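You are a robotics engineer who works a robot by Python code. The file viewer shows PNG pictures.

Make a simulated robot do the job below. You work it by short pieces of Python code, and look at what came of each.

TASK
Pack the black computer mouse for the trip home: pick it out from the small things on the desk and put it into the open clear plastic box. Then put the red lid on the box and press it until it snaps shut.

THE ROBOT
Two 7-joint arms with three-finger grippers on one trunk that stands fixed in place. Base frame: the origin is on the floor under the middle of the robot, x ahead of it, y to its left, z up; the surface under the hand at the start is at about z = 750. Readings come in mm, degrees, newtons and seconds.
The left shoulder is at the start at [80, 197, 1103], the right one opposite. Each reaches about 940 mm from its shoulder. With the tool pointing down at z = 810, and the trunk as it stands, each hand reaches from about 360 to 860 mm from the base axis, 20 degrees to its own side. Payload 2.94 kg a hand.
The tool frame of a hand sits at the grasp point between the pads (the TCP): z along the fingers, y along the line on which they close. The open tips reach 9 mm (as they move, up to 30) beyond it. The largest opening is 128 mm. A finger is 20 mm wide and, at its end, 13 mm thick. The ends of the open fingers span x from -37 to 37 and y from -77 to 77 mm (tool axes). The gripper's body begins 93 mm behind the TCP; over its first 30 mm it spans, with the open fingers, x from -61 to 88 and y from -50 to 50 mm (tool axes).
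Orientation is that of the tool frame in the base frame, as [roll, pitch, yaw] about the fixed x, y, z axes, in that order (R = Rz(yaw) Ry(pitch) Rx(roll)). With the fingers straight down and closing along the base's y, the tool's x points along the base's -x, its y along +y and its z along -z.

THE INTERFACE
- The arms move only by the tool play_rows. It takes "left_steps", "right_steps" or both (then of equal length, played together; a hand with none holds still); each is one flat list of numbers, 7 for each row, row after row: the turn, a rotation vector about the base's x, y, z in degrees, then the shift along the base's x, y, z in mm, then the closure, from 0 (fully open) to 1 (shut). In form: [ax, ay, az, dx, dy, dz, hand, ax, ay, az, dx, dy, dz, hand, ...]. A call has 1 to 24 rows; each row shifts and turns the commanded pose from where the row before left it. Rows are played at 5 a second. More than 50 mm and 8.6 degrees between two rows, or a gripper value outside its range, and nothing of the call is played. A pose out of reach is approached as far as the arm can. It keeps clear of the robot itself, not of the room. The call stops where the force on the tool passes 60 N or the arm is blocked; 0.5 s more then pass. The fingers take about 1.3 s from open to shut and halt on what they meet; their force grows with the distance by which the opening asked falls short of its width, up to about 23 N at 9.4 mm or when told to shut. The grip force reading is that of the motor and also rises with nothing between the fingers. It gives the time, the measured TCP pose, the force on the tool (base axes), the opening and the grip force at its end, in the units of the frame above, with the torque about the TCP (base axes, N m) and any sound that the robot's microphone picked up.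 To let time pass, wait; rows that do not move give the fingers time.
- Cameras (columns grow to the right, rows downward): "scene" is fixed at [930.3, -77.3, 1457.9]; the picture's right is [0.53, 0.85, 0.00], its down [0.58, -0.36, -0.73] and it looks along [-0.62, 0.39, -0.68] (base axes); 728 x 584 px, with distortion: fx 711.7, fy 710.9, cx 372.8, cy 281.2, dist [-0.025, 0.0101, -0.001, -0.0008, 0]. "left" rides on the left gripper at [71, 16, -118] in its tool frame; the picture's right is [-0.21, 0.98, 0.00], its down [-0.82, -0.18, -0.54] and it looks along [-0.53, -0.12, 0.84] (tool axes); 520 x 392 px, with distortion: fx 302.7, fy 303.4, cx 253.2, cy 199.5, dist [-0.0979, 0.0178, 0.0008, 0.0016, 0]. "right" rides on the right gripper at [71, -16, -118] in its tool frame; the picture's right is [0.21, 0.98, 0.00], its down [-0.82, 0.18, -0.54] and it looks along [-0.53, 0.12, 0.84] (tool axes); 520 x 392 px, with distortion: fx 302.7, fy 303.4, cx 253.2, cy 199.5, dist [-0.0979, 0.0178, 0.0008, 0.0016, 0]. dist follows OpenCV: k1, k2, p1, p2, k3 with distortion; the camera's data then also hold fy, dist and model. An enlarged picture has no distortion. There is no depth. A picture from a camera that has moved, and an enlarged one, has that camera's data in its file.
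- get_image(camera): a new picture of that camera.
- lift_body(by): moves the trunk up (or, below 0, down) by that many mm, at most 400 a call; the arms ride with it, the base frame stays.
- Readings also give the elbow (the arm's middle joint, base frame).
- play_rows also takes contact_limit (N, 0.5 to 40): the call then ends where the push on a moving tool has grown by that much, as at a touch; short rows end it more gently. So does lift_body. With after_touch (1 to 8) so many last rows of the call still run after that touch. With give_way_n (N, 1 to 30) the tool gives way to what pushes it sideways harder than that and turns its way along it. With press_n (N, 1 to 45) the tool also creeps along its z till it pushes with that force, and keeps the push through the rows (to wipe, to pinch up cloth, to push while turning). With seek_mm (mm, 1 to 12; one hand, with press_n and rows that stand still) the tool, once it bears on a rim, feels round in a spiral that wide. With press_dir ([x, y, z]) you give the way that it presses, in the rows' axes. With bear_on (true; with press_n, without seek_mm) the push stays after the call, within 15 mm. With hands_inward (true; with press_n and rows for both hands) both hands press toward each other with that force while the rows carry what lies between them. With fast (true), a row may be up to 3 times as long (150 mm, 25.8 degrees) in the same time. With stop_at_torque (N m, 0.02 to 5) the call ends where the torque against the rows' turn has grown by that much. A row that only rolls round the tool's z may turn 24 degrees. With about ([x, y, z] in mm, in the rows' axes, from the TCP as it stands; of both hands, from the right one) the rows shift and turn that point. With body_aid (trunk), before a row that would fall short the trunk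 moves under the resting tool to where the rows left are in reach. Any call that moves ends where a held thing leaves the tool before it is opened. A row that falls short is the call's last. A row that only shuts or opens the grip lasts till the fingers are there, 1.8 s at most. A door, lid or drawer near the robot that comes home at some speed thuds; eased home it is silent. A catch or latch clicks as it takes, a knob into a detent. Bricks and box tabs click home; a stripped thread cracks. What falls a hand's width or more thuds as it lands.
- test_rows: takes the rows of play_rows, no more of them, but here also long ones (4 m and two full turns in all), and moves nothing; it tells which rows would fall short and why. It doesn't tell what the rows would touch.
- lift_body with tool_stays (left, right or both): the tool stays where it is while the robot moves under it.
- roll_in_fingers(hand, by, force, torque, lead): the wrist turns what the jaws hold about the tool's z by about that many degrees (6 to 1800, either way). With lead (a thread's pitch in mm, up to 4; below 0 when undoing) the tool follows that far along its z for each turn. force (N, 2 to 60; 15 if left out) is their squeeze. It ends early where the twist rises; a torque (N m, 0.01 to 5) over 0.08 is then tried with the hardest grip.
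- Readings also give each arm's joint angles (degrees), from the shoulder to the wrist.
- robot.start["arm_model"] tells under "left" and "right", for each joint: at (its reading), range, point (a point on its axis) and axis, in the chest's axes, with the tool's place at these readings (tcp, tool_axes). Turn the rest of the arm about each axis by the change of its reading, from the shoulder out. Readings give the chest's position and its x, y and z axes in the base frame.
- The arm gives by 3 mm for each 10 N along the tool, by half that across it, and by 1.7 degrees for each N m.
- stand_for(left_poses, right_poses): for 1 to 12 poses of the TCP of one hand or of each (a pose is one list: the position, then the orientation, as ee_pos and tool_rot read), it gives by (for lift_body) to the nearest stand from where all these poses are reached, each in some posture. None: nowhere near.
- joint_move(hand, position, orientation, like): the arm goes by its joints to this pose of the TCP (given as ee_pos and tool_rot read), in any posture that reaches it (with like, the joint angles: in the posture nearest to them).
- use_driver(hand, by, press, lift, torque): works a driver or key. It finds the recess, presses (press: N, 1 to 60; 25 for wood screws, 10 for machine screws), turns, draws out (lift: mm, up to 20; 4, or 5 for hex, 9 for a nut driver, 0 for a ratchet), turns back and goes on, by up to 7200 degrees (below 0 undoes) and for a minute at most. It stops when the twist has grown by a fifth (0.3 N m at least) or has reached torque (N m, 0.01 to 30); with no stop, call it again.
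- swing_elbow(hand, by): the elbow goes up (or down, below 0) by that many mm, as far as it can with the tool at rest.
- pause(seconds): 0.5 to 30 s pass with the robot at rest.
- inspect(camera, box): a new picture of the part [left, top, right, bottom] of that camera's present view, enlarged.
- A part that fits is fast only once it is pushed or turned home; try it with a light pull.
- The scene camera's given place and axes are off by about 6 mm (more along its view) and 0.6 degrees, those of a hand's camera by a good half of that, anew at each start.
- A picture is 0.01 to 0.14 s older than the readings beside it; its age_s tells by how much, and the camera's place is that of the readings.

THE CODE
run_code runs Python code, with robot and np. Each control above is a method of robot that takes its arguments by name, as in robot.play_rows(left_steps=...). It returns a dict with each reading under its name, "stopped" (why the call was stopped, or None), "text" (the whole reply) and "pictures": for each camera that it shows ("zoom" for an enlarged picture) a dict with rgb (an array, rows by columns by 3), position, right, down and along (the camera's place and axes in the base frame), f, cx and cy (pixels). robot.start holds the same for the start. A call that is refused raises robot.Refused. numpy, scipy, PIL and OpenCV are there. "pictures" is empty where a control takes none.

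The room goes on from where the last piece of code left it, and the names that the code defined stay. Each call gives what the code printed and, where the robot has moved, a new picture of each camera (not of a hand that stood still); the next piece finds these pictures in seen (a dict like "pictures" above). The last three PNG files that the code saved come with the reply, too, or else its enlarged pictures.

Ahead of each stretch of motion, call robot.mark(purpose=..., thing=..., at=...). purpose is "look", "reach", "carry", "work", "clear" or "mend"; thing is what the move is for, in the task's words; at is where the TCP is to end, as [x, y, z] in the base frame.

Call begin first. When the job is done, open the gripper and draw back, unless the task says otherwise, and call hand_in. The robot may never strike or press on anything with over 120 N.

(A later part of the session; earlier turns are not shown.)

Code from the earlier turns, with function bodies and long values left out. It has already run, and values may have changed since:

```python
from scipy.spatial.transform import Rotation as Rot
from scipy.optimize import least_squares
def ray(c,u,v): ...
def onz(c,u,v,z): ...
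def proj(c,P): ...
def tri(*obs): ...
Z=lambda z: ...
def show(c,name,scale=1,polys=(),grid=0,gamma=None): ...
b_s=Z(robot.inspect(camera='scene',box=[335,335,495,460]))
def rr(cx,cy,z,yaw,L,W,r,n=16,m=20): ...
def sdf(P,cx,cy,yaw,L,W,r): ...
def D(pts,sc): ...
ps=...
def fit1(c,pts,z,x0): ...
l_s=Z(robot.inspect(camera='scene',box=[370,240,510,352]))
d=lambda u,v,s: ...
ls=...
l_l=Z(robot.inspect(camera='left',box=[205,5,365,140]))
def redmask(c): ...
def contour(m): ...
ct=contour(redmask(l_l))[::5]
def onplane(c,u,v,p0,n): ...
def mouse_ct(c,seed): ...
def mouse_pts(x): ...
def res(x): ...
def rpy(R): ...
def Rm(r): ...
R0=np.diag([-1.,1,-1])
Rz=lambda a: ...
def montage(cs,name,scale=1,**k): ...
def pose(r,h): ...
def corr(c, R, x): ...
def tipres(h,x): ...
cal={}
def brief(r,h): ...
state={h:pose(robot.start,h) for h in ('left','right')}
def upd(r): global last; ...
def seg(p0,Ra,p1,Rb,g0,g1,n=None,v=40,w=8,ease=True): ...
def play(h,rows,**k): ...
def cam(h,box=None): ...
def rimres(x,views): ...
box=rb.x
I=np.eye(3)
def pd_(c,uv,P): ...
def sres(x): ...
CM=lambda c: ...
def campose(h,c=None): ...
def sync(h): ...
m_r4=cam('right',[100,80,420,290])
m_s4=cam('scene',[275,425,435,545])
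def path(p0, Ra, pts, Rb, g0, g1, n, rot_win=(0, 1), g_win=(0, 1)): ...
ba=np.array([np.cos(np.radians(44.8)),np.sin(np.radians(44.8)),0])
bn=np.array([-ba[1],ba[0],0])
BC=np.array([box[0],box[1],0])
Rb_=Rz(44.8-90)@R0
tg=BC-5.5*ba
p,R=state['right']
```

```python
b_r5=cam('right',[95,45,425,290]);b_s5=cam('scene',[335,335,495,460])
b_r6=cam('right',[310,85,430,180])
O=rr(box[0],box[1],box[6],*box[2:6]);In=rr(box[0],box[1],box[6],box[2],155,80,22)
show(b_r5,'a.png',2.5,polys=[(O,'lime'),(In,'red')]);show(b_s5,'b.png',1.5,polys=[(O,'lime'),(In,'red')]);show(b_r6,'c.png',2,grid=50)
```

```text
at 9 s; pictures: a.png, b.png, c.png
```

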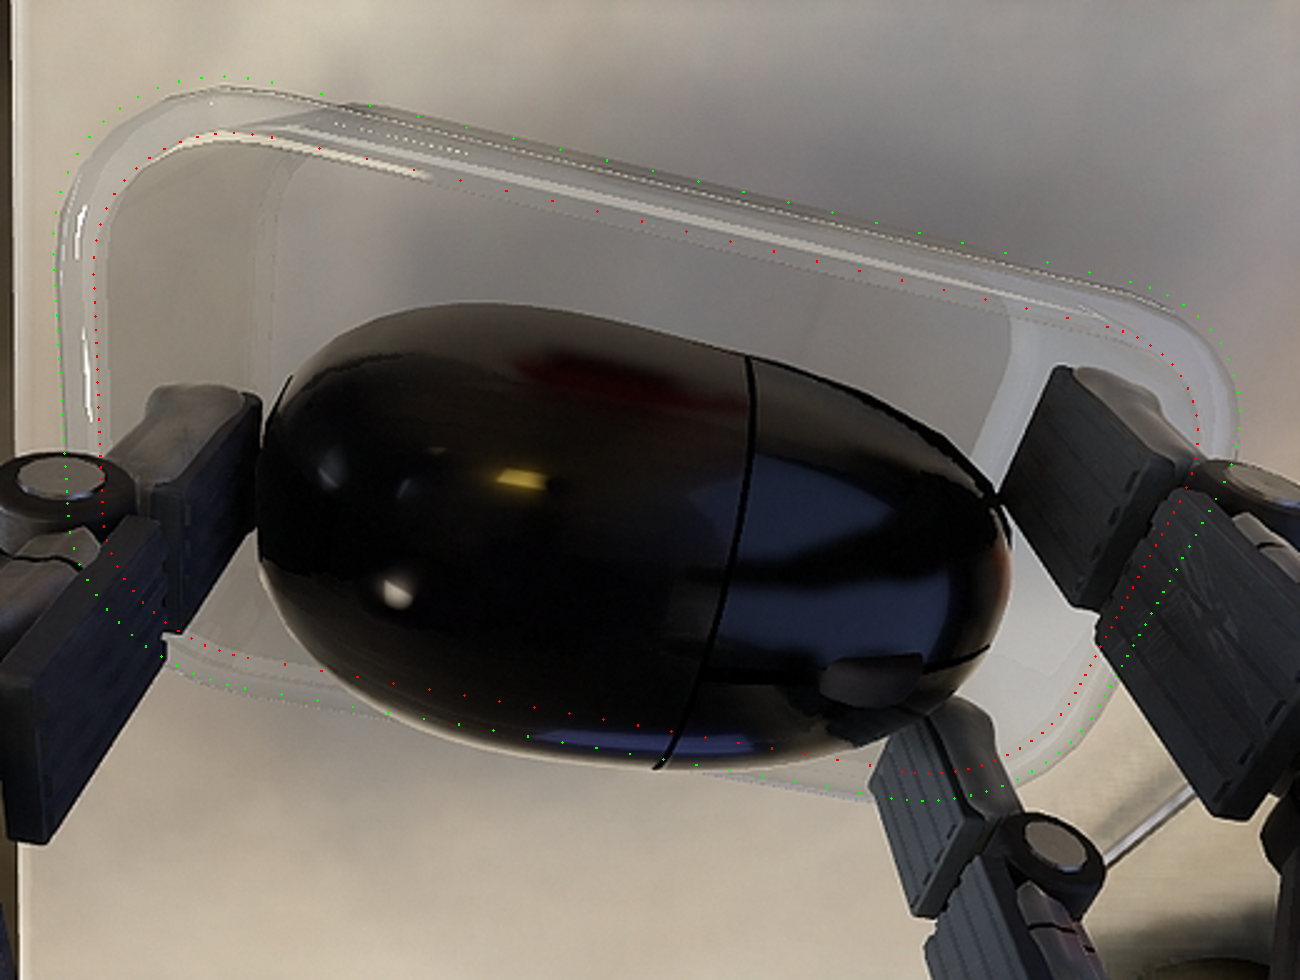

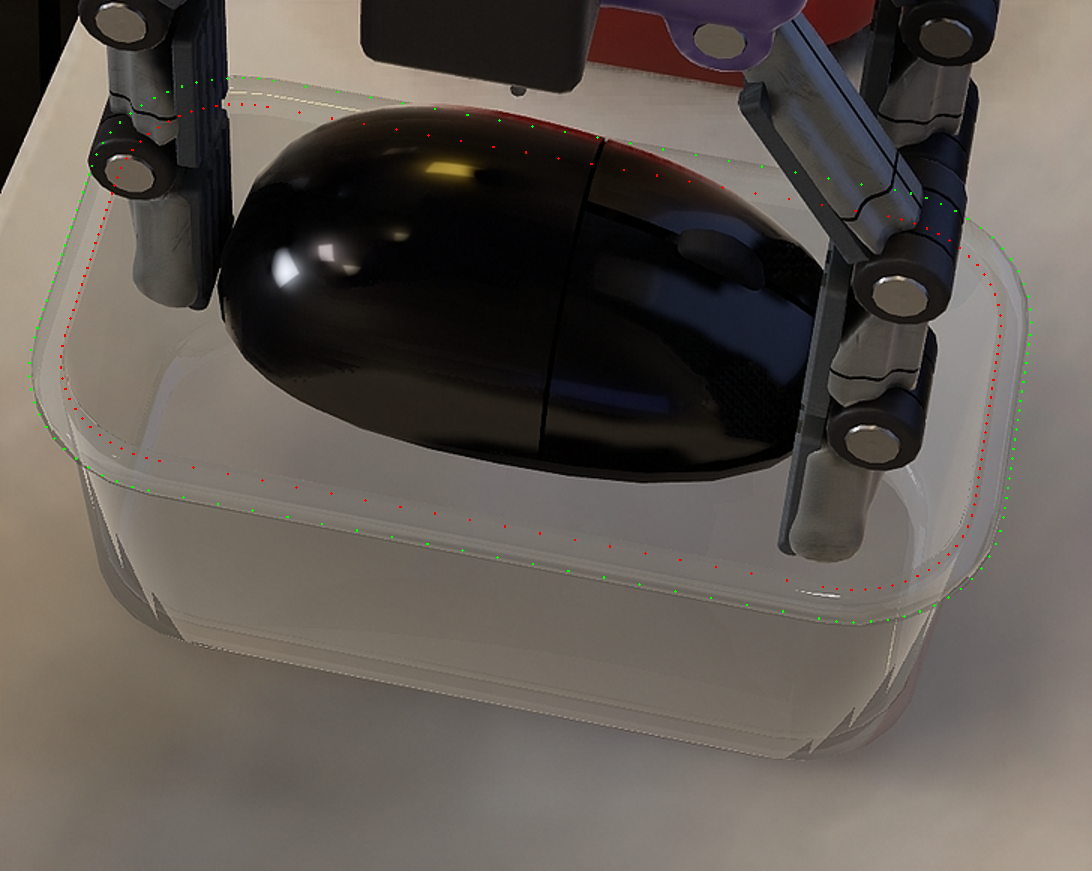

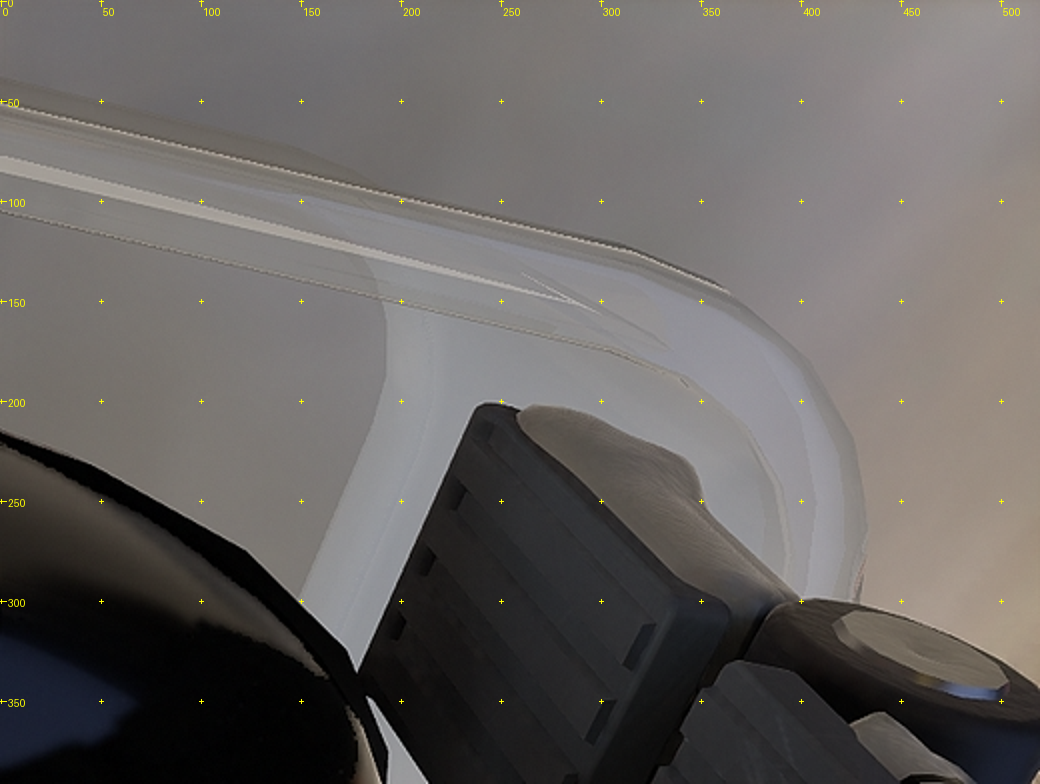

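```python
pr5=D([(66,440),(59,280),(62,210),(78,165),(110,125),(165,96),(222,85),(280,91),(480,134),(760,200),(1000,258),(1125,288),(1180,312),(1220,352),(1238,410),(1108,700),(1080,745),(1040,775),(860,800),(740,779),(360,718),(240,697),(185,677)],2.5)
rb=least_squares(rimres,box,args=([(corr(b_s,I,cal['scene']),ps),(b_r5,pr5)],));print('box',rb.x,np.std(rb.fun))
p,R=state['right'];bx=rb.x
print('box centre in tool',R.T@(bx[[0,1,6]]-p))
Rbx=Rz(bx[2]);bb=lambda X:Rbx.T@(X-bx[[0,1,6]])
zt=p[2]-22.5
print('tips in box axes',bb(onz(b_r6,*d(476,405,2),zt)),bb(onz(b_s5,*d(780,552,1.5),zt)),bb(onz(b_r5,*d(869,783,2.5),zt)),bb(onz(b_r5,*d(262,396,2.5),zt)),bb(onz(b_s5,*d(210,307,1.5),zt)))
print('inner edge',[bb(onz(b_r6,*d(*q,2),bx[6])) for q in [(0,211),(400,303),(610,352),(680,378),(750,440),(785,510)]])
print('thumb end inner',bb(onz(b_r5,*d(108,330,2.5),bx[6])),'floor',bb(onz(b_r5,*d(255,280,2.5),754)),bb(onz(b_r5,*d(272,280,2.5),750)))
```

```text
box [518.9 233.7  45.  164.3  93.2  27.2 805.1] 0.28385420272301876
box centre in tool [ 0.4  3.2 27.3]
tips in box axes [47.7 35.8  4.8] [ 47.7 -38.3   4.8] [ 47.9 -38.3   4.8] [-54.    9.2   4.8] [-54.  -10.3   4.8]
inner edge [array([15.9, 39.8,  0. ]), array([42.5, 39.7,  0. ]), array([56.9, 39.6,  0. ]), array([62.1, 39. ,  0. ]), array([68.5, 36.1,  0. ]), array([73.2, 32.1,  0. ])]
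thumb end inner [-75.7  12.    0. ] floor [-69.9   4.8 -51.1] [-67.9   4.  -55.1]
at 9 s; pictures: none, as the robot has not moved
```

```python
box=bx.copy()
dl=1.2*bn-1.8*ba
robot.mark(purpose='carry',thing='black computer mouse',at=[float(p[0]+dl[0]),float(p[1]+dl[1]),802])
r=play('right',[[0,0,0,dl[0],dl[1],-2,.28]]+[[0,0,0,0,0,-4,.28]]*6+[[0,0,0,0,0,-2,.28]]*2,contact_limit=3);sync('right')
b_r7=cam('right',[95,45,425,290]);b_s7=cam('scene',[335,335,495,460])
O=rr(box[0],box[1],box[6],*box[2:6])
show(b_r7,'a.png',2,polys=[(O,'lime')]);show(b_s7,'b.png',1.5,polys=[(O,'lime')])
```

```text
right t 10.5 pos [513.3, 230.3, 829.5] rot [179.9, 0.4, 135.0] F [-0.4, -1.0, 0.8] M [0.01, -0.1, -0.05] w 101.0 gf 19.0 stopped stopped in row 4 (right hand): the force on the tool changed by as much as was asked; the commanded pose now lies on the row's line, as far along as the tool got
   right joints allow a turn about the tool's z of: [220.0, -40.0]
   stopped in row 4 (right hand): the force on the tool changed by as much as was asked; the commanded pose now lies on the row's line, as far along as the tool got
right cam-tcp [514.6 228.8 830.1] [179.8   0.3 135. ]
at 10 s; pictures: scene, right, a.png, b.png
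```

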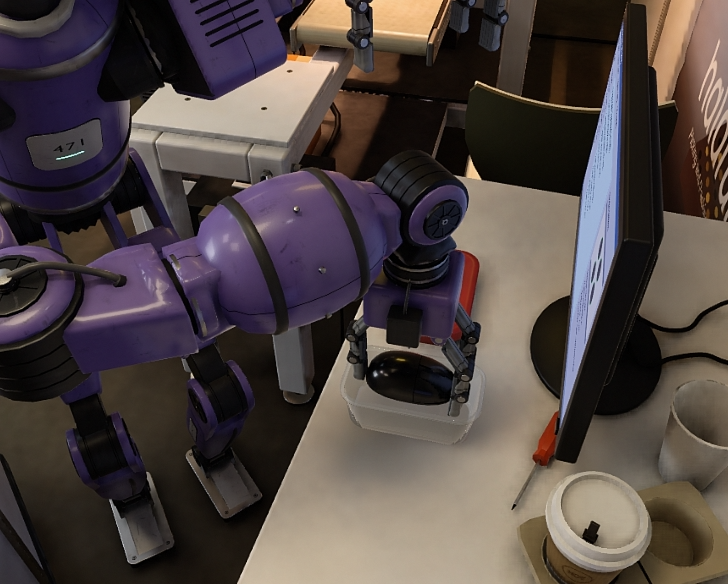

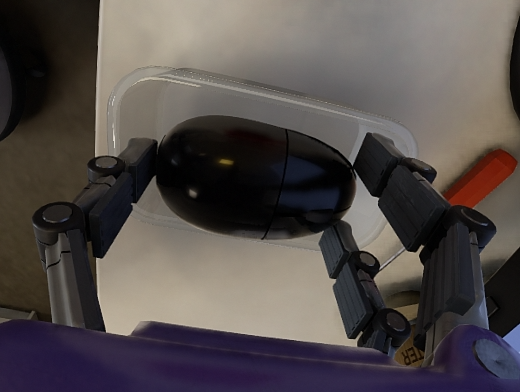

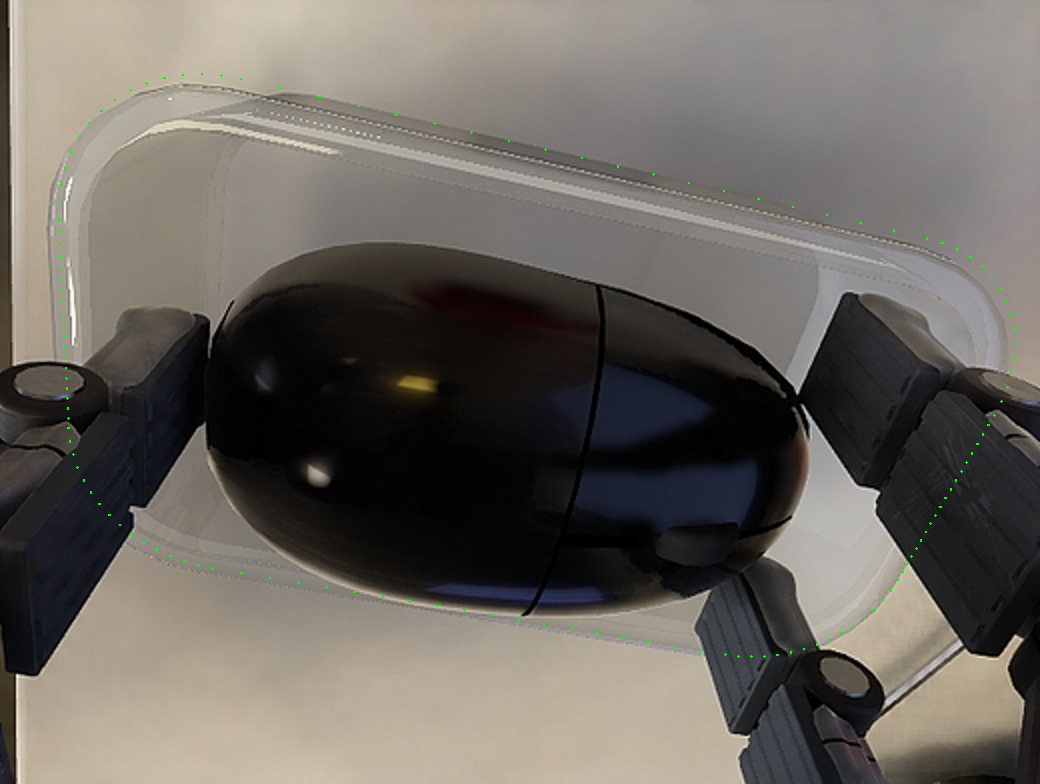

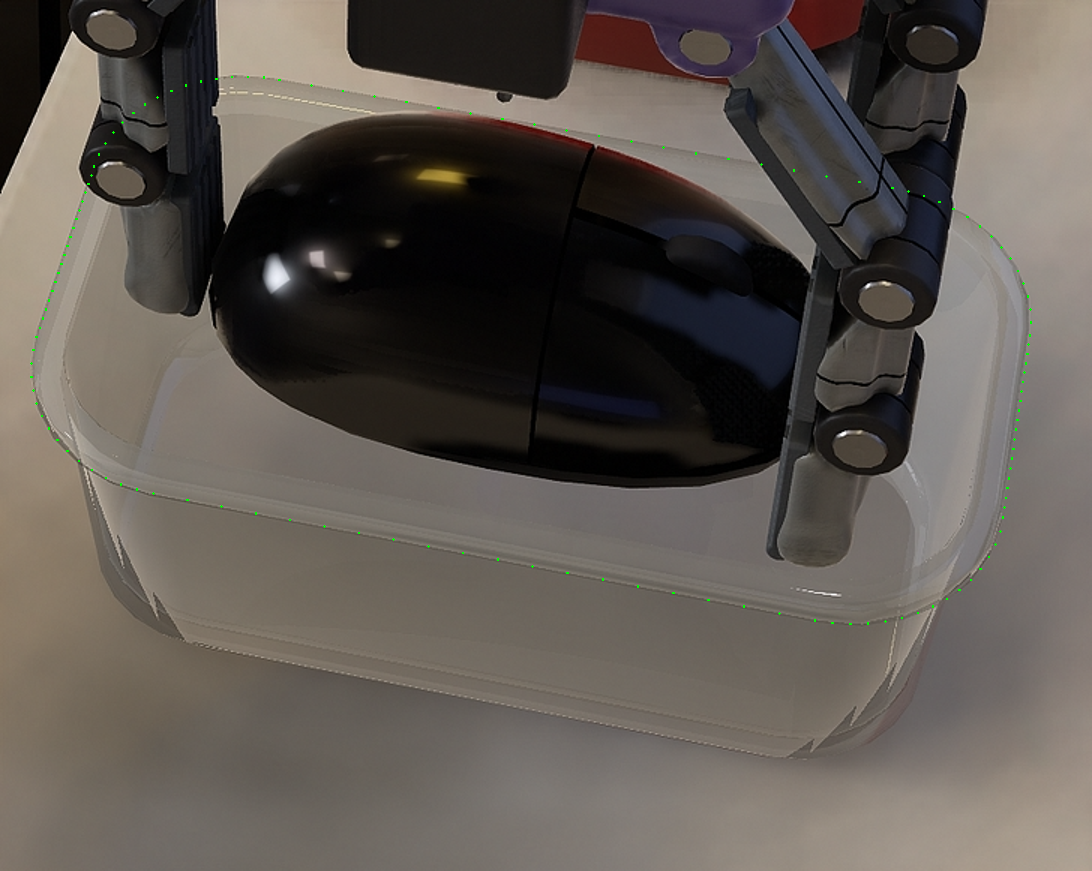

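```python
pr7=D([(56,355),(49,230),(52,185),(64,148),(92,114),(135,92),(182,83),(230,89),(400,126),(600,173),(800,221),(912,247),(958,267),(990,300),(1006,350),(898,585),(875,615),(840,640),(690,652),(280,583),(195,568),(150,553)],2)
p,R=state['right']
x=least_squares(lambda x:rimres([x[0],x[1],x[2],*box[3:6],x[3]],[(b_r7,pr7)]),[*box[:3],805]);print(x.x,np.std(x.fun),'centre in tool',R.T@(x.x[[0,1,3]]-p))
for zt in (806.5,807.5,808.5):
    print(zt,bb(onz(b_s7,*d(767,556,1.5),zt)),bb(onz(b_s7,*d(198,314,1.5),zt)))
for zt in (21.5,22.5):
    print([R.T@(onplane(b_r7,*d(*q,2),p+R[:,2]*zt,R[:,2])-p) for q in [(844,293),(695,627),(210,317)]])
```

```text
[519.2 232.2  44.6 806.1] 0.6061984807876937 centre in tool [-0.7  5.6 24. ]
806.5 [ 45.6 -37.1   1.4] [-56.3  -9.6   1.4]
807.5 [ 45.7 -37.8   2.4] [-56.1 -10.4   2.4]
808.5 [ 45.7 -38.5   3.4] [-55.9 -11.1   3.4]
[array([36.5, 50.6, 21.5]), array([-37. ,  50.5,  21.5]), array([  9.9, -50.5,  21.5])]
[array([36.3, 51.1, 22.5]), array([-37.8,  51. ,  22.5]), array([  9.5, -50.8,  22.5])]
at 10 s; pictures: none, as the robot has not moved
```

```python
r=robot.pause(seconds=0.6);upd(r);brief(r,'right');print({k:v for k,v in r.items() if 'mean' in k or 'force' in k or 'moment' in k})
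```

```text
right t 11.1 pos [513.2, 230.4, 829.4] rot [179.9, 0.4, 134.8] F [-0.1, -0.4, 0.2] M [0.01, -0.11, -0.06] w 101.0 gf 18.9 stopped None
{'left_ft_force': [0.9, -0.1, -0.3], 'left_mean force': [-0.15, 0.09, 0.16], 'left_moment': [0.02, 0.01, 0.0], 'left_finger_force': 0.0, 'right_ft_force': [-0.1, -0.4, 0.2], 'right_mean force': [0.46, -0.98, 0.53], 'right_moment': [0.01, -0.11, -0.06], 'right_finger_force': 18.9}
at 11 s; pictures: scene
```

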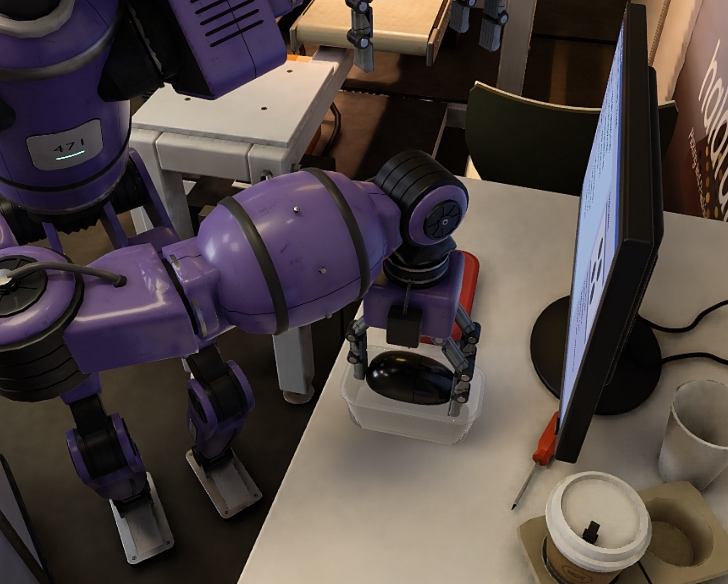

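```python
dl=1.3*bn
robot.mark(purpose='carry',thing='black computer mouse',at=[513,231,802])
r=play('right',[[0,0,0,dl[0],dl[1],1.0,.28],[0,0,0,0,0,-2,.28]]+[[0,0,0,0,0,-3,.28]]*8+[[0,0,0,0,0,-2,.28]],contact_limit=3);sync('right')
b_r7=cam('right',[95,45,425,290]);b_s7=cam('scene',[335,335,495,460])
show(b_r7,'a.png',2,polys=[(O,'lime')]);show(b_s7,'b.png',1.5,polys=[(O,'lime')])
```

```text
right t 12.4 pos [510.3, 232.0, 828.9] rot [-179.9, 0.3, 135.0] F [-0.1, -0.6, 0.2] M [-0.01, -0.03, 0.01] w 101.0 gf 19.3 stopped stopped in row 4 (right hand): the force on the tool changed by as much as was asked; the commanded pose now lies on the row's line, as far along as the tool got
   right joints allow a turn about the tool's z of: [220.0, -40.0]
   stopped in row 4 (right hand): the force on the tool changed by as much as was asked; the commanded pose now lies on the row's line, as far along as the tool got
right cam-tcp [512.7 230.8 829. ] [179.8   0.2 135.1]
at 12 s; pictures: scene, a.png, b.png
```

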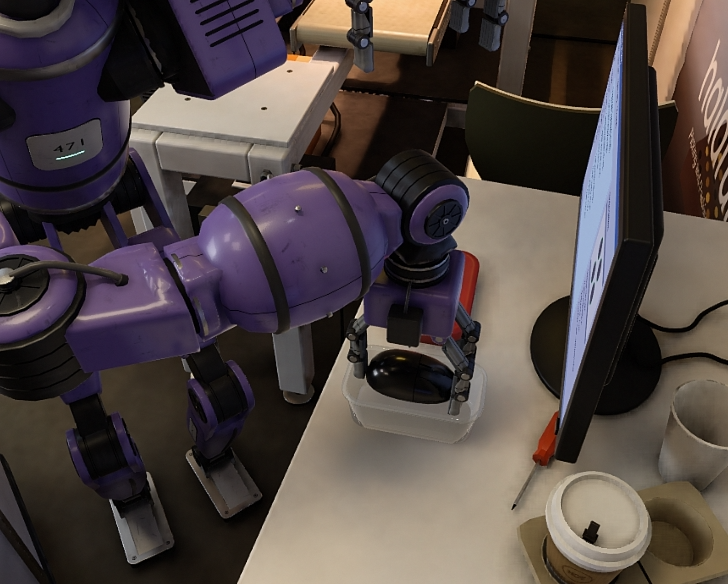

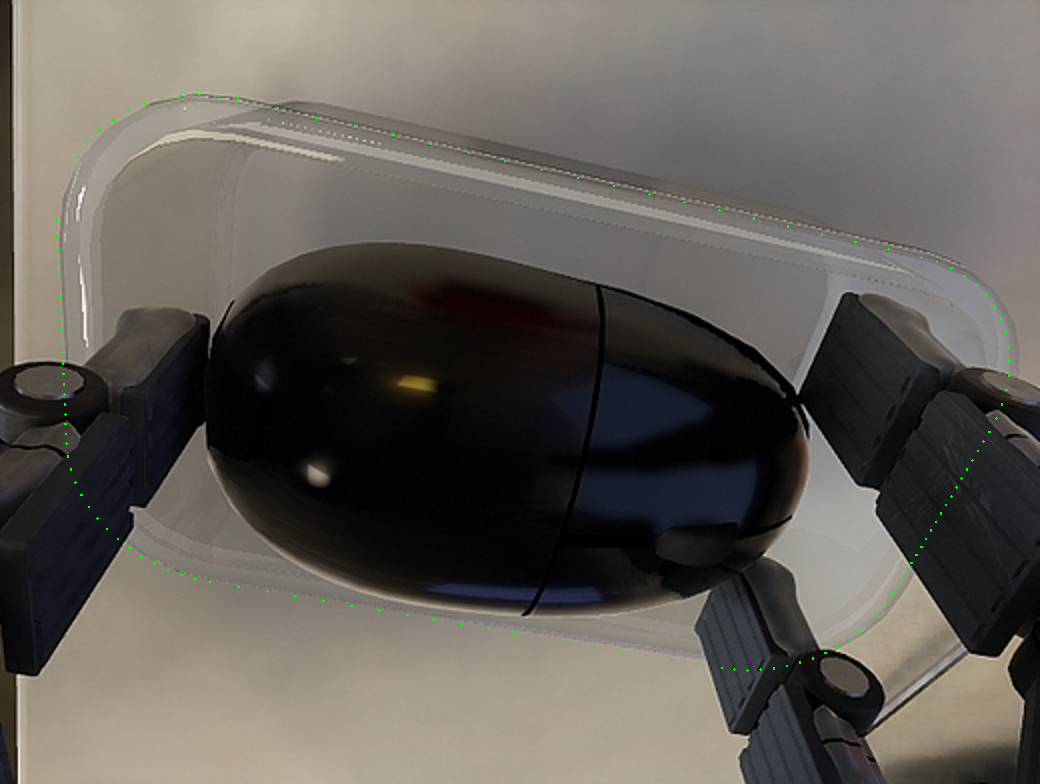

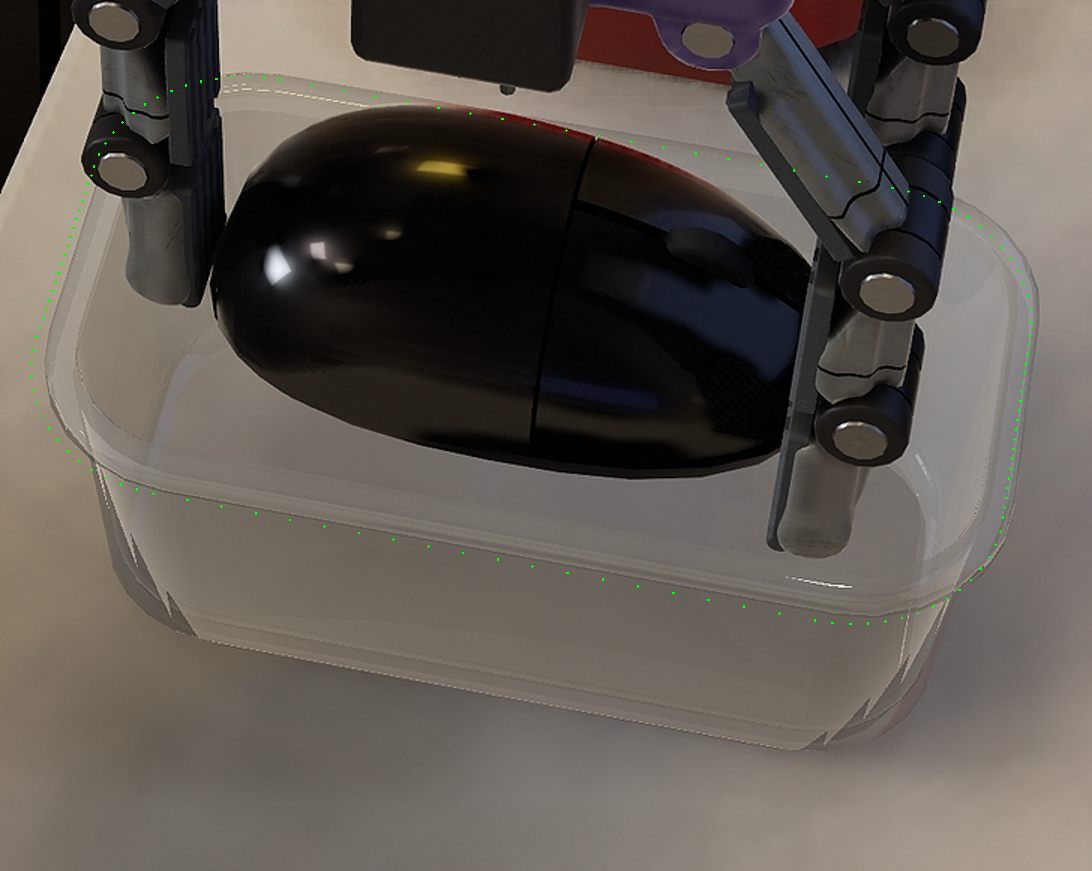

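```python
ps7=D([(45,380),(55,320),(250,71),(400,97),(700,148),(980,210),(1022,255),(1039,315),(1025,430),(1008,530),(985,570),(950,595),(870,616),(600,572),(300,518),(140,487),(75,447)],1.5)
x=least_squares(lambda x:rimres([*x,*box[3:]],[(b_s7,ps7)]),box[:3]);print(x.x,np.std(x.fun));box[:3]=x.x
Rbx=Rz(box[2]);ba=Rbx[:,0];bn=Rbx[:,1];bb=lambda X:Rbx.T@(X-box[[0,1,6]])
nt=bb(onz(b_s7,*d(767,547,1.5),807));print('near tip',nt)
p,R=state['right'];piv=R@np.array([0,50.5,22.5])
shift=ba*(54.3-nt[0])+bn*(-37.3-nt[1]);print(shift)
rows=[[0,0,0,0,0,3,.28]]+[[*(-21*bn*k),*(shift*k),.28] for k in (.1,.2,.2,.2,.2,.1)]
flat=lambda rows:[float(x) for row in rows for x in row]
try: print(robot.test_rows(right_steps=flat(rows),about=piv.tolist())['text'])
except Exception as e: print(e);print(robot.test_rows(right_steps=flat(rows))['text'])
```

```text
[519.1 235.7  45.6] 0.3218375756316861
near tip [ 43.4 -37.5   1.9]
[7.5 7.9 0. ]
every row is in reach
at 12 s; pictures: scene
```

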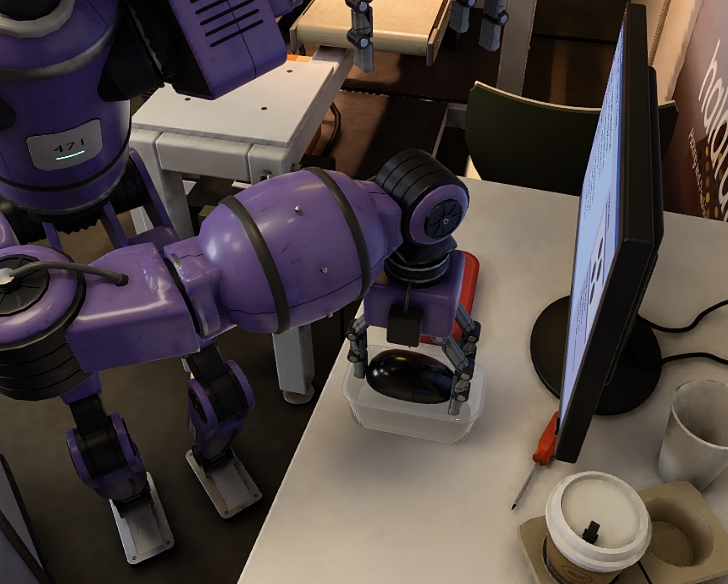

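```python
Q=Rot.from_rotvec(np.radians(-21*bn)).as_matrix();end=p+piv+shift+[0,0,2.5]-Q@piv
robot.mark(purpose='carry',thing='black computer mouse',at=end.tolist())
rows=[[0,0,0,0,0,3.5,.28]]+[[*(-21*bn*k),*(shift*s+[0,0,-1*k]),.28] for k,s in zip((.06,.14,.2,.2,.2,.13,.07),(.2,.3,.3,.2,0,0,0))]
r=play('right',rows,about=piv.tolist(),contact_limit=5);sync('right')
b_r7=cam('right',[70,45,425,290]);b_s7=cam('scene',[325,325,495,460])
O=rr(box[0],box[1],box[6],*box[2:6])
show(b_r7,'a.png',2,polys=[(O,'lime')]);show(b_s7,'b.png',1.5,polys=[(O,'lime')])
```

```text
right t 14.5 pos [514.1, 234.8, 811.6] rot [159.0, -0.1, 134.9] F [0.0, 1.1, -0.9] M [0.02, 0.0, 0.0] w 101.0 gf 19.5 stopped None
   right joints allow a turn about the tool's z of: [240.0, -50.0]
right cam-tcp [515.7 235.2 811.9] [158.9  -0.1 134.9]
at 15 s; pictures: scene, right, a.png, b.png
```

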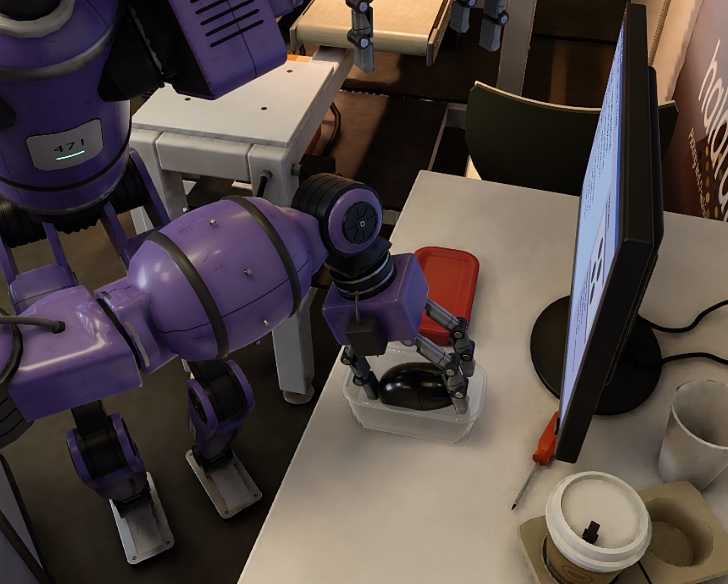

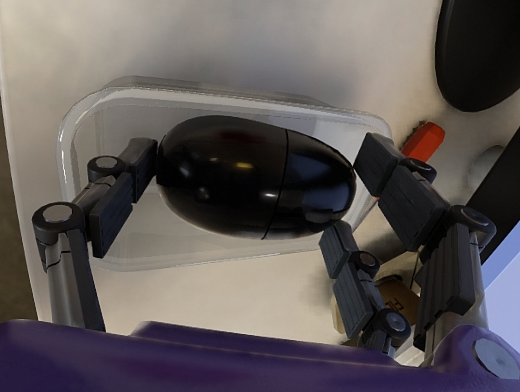

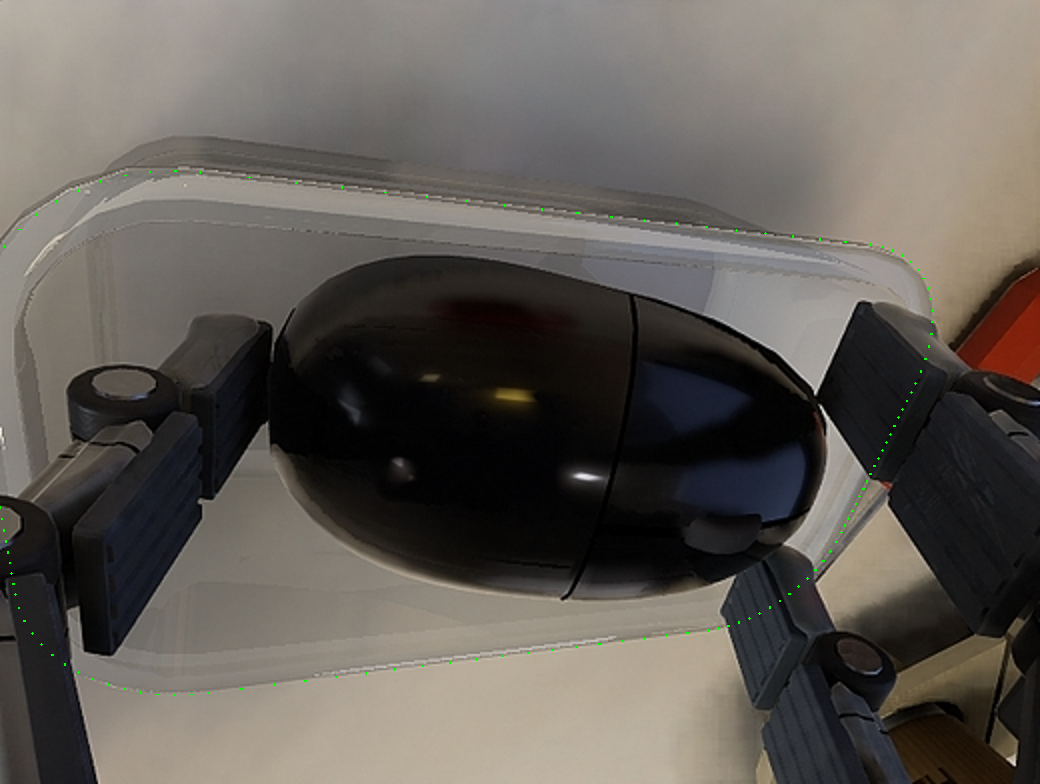

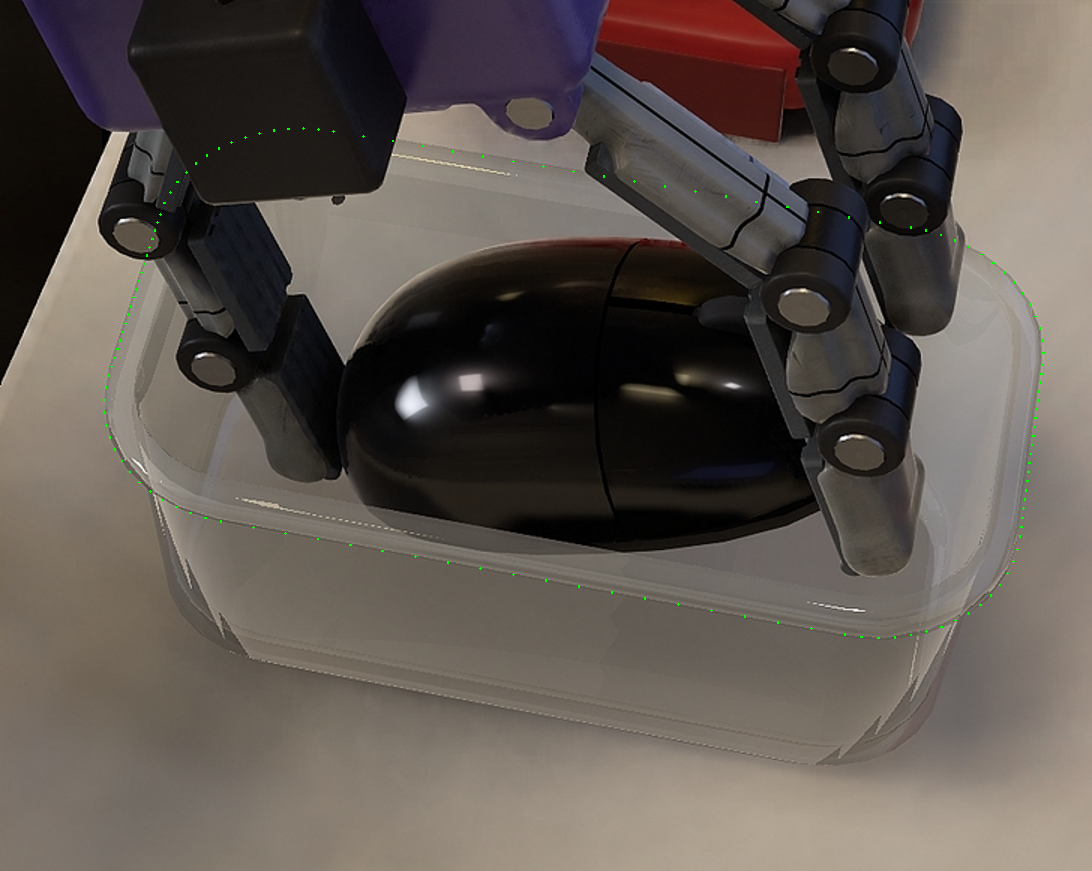

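```python
robot.mark(purpose='clear',thing='black computer mouse',at=state['right'][0].tolist())
r=play('right',[[0,0,0,0,0,0,.215],[0,0,0,0,0,0,.18],[0,0,0,0,0,0,.18]]);sync('right')
b_s7=cam('scene',[325,325,495,460]);show(b_s7,'b.png',1.5,polys=[(O,'lime')])
```

```text
right t 15.5 pos [514.1, 234.9, 811.5] rot [159.0, -0.1, 134.9] F [-0.5, -0.4, -0.5] M [0.02, 0.0, 0.04] w 105.2 gf 0.0 stopped None
   right joints allow a turn about the tool's z of: [240.0, -50.0]
   heard: click
right cam-tcp [515.7 235.4 811.8] [158.9  -0.2 134.9]
at 16 s; pictures: scene, right, b.png
```

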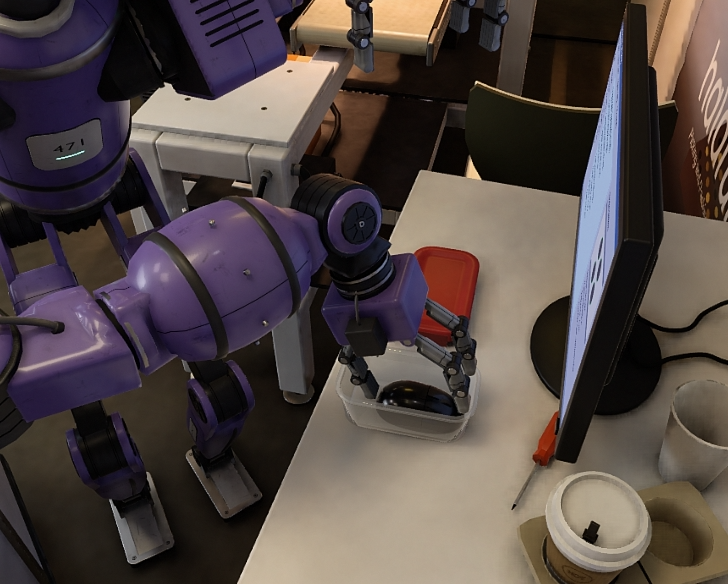

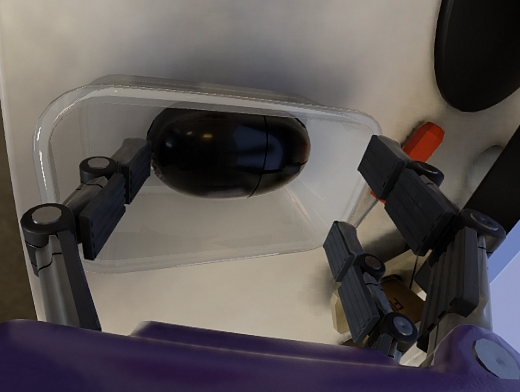

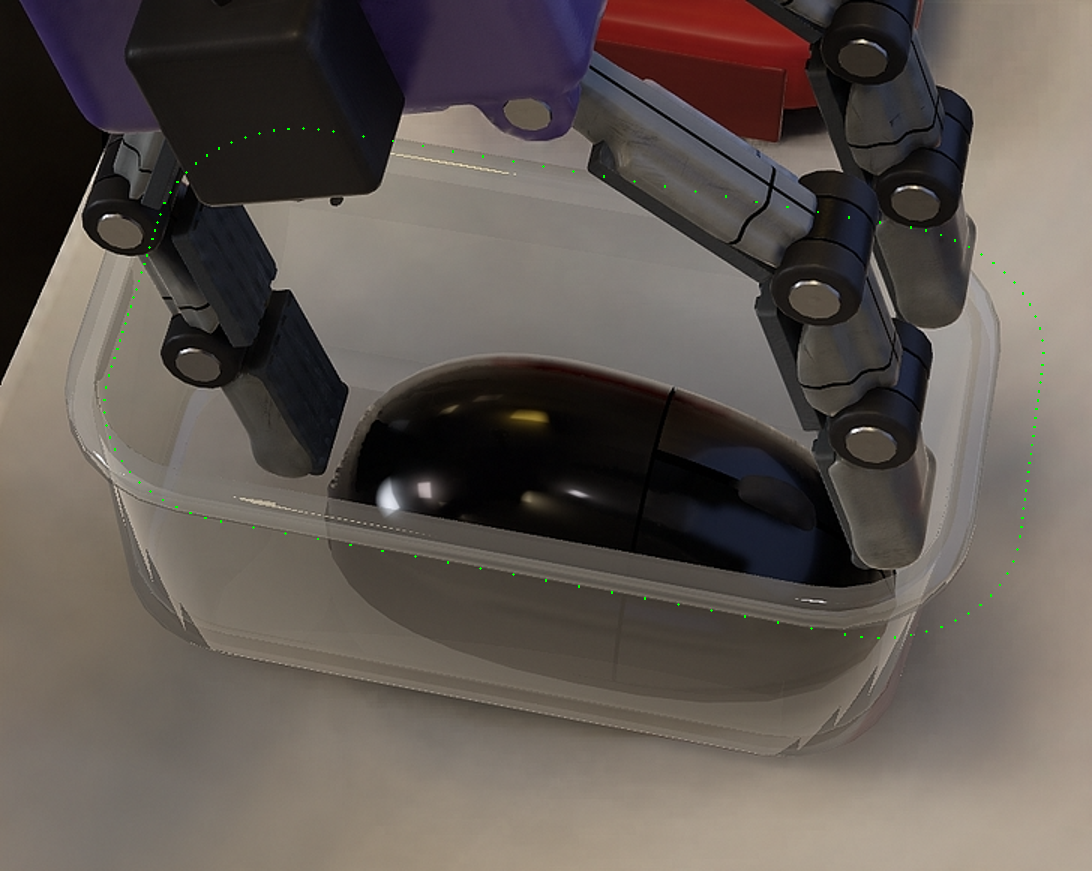

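```python
l_l2=cam('left',[205,5,365,140]);ct2=contour(redmask(l_l2))[::5]
L_s=corr(l_s,I,cal['scene']);ls2=np.vstack([ls,D([(300,672),(450,700),(600,722)],1.5)])
rl=least_squares(rimres,[372,380,135,171,99,30,767],args=([(L_s,ls2),(l_l2,ct2[::8])],));print(rl.x,np.std(rl.fun));lid=rl.x
print(fit1(l_l2,ct2,764,lid[:6]),fit1(corr(l_l,R0,cal['left']),ct,764,lid[:6]))
print('tab',[onz(L_s,*d(*q,1.5),747) for q in [(307,781),(596,831)]])
sync('left')
p,R=state['right'];pL,RL=state['left']
Rl_=Rz(134.9)@R0
rowsR=path(p,R,[p-R[:,2]*30+[0,0,40],[530,10,930]],Rz(-40)@R0,.18,0,22,rot_win=(.2,1),g_win=(.25,.7))
rowsL=[[0]*7]*2+path(pL,RL,[[lid[0],lid[1],835]],Rl_,0,.05,20)
print(np.abs(np.array(rowsL)).max(0),np.abs(np.array(rowsR)).max(0))
print(robot.test_rows(right_steps=flat(rowsR),left_steps=flat(rowsL))['text'])
```

```text
[376.  376.1 135.  169.2  98.1  30.  770.8] 0.61905005599583
(array([377.1, 375.9, 135. , 172.2,  99.2,  31. ]), np.float64(0.2)) (array([377.1, 376. , 135. , 172.2,  99.2,  31.1]), np.float64(0.2))
tab [array([419.7, 297.8, 747. ]), array([455.1, 333.3, 747. ])]
left cam-tcp [ 350.   342.1 1122. ] [180.    0.1 180. ]
[ 0.   0.   7.5  1.4  1.9 15.9  0.1] [ 1.   0.9  0.3  1.6 13.9 14.1  0.2]
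every row is in reach
at 16 s; pictures: scene, 076_zoom.png
```

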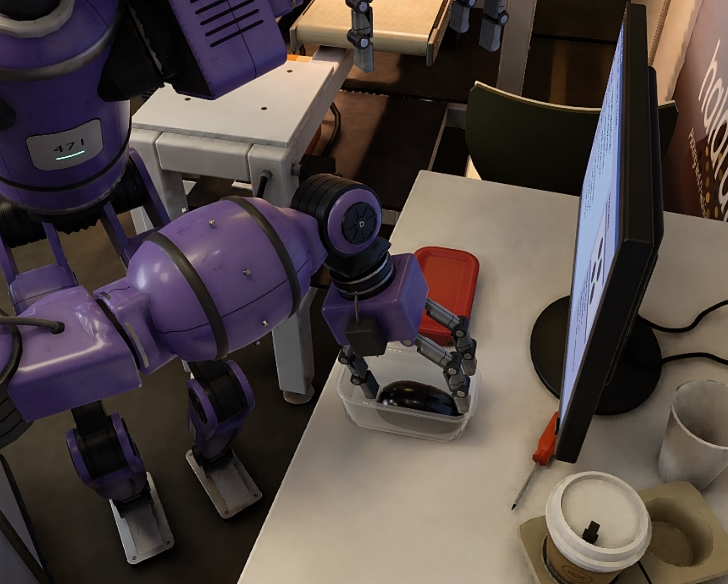

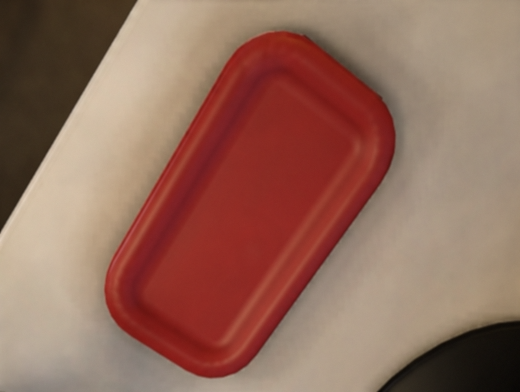

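```python
robot.mark(purpose='clear',thing='black computer mouse',at=[530,10,930])
r=play('right',path(p,R,[p-R[:,2]*30+[0,0,52],[530,10,930]],Rz(-40)@R0,.18,0,11,rot_win=(.2,1),g_win=(.25,.8)))
robot.mark(purpose='reach',thing='red lid',at=[376,376,773])
r=play('left',path(pL,RL,[[376.5,376,825]],Rl_,0,.05,19));sync('left');print(r['left_joint angles'],r['left_elbow'])
```

```text
right t 18.1 pos [528.7, 8.8, 931.0] rot [180.0, 0.1, 139.9] F [-1.0, -0.5, -0.3] M [-0.03, 0.0, -0.01] w 126.7 gf 0.0 stopped None
   right joints allow a turn about the tool's z of: [170.0, -110.0]
left t 22.3 pos [375.6, 376.8, 825.1] rot [-179.9, 0.1, -45.0] F [0.1, 0.3, 0.6] M [0.02, 0.02, -0.04] w 122.4 gf 0.0 stopped None
   left joints allow a turn about the tool's z of: [160.0, -170.0]
left cam-tcp [375.3 377.  824.1] [-179.9    0.3  -45.1]
[-44.0, 97.8, 62.1, 130.9, -90.5, 70.7, -5.2] [113.3, 554.2, 1176.0]
at 22 s; pictures: scene, right, left
```

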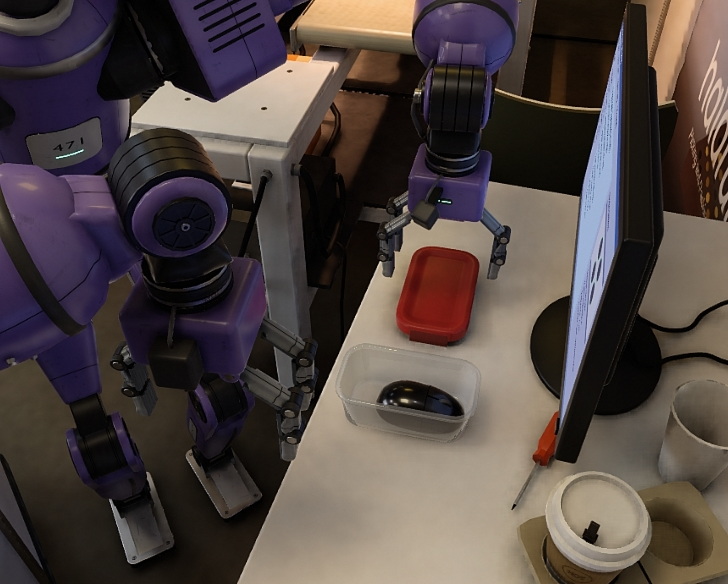

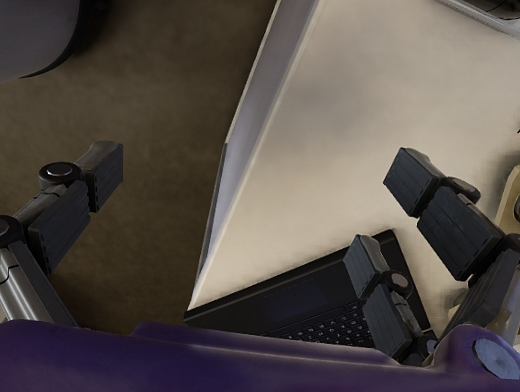

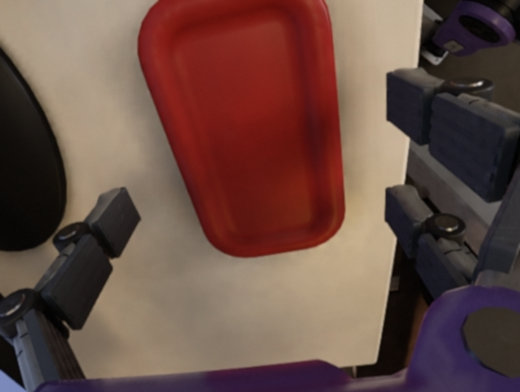

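```python
cl=cam('left');ct3=contour(redmask(cl));ct3=ct3[ct3[:,1]>3][::6]
p,R=state['left']
for z in (762,765,768):
    f,e=fit1(cl,ct3,z,lid[:6]);print(z,f,e,R.T@(np.array([f[0],f[1],z])-p))
l_s3=cam('scene',[365,215,525,352]);b_s8=cam('scene',[328,332,488,452])
show(l_s3,'a.png',1.5,polys=[(rr(lid[0],lid[1],768,135,171,99,30),'lime'),(rr(lid[0],lid[1],755,135,171,99,30),'cyan')],gamma=.8);show(b_s8,'b.png',1.5,grid=50)
```

```text
762 [372.5 379.2 134.9 177.9 102.2  31.4] 0.21 [-3.2  0.5 62.1]
765 [373.2 378.2 134.9 174.8 100.4  30.8] 0.2 [-2.   0.7 59.1]
768 [373.9 377.1 134.9 171.7  98.7  30.3] 0.2 [-0.8  1.  56.1]
at 22 s; pictures: a.png, b.png
```

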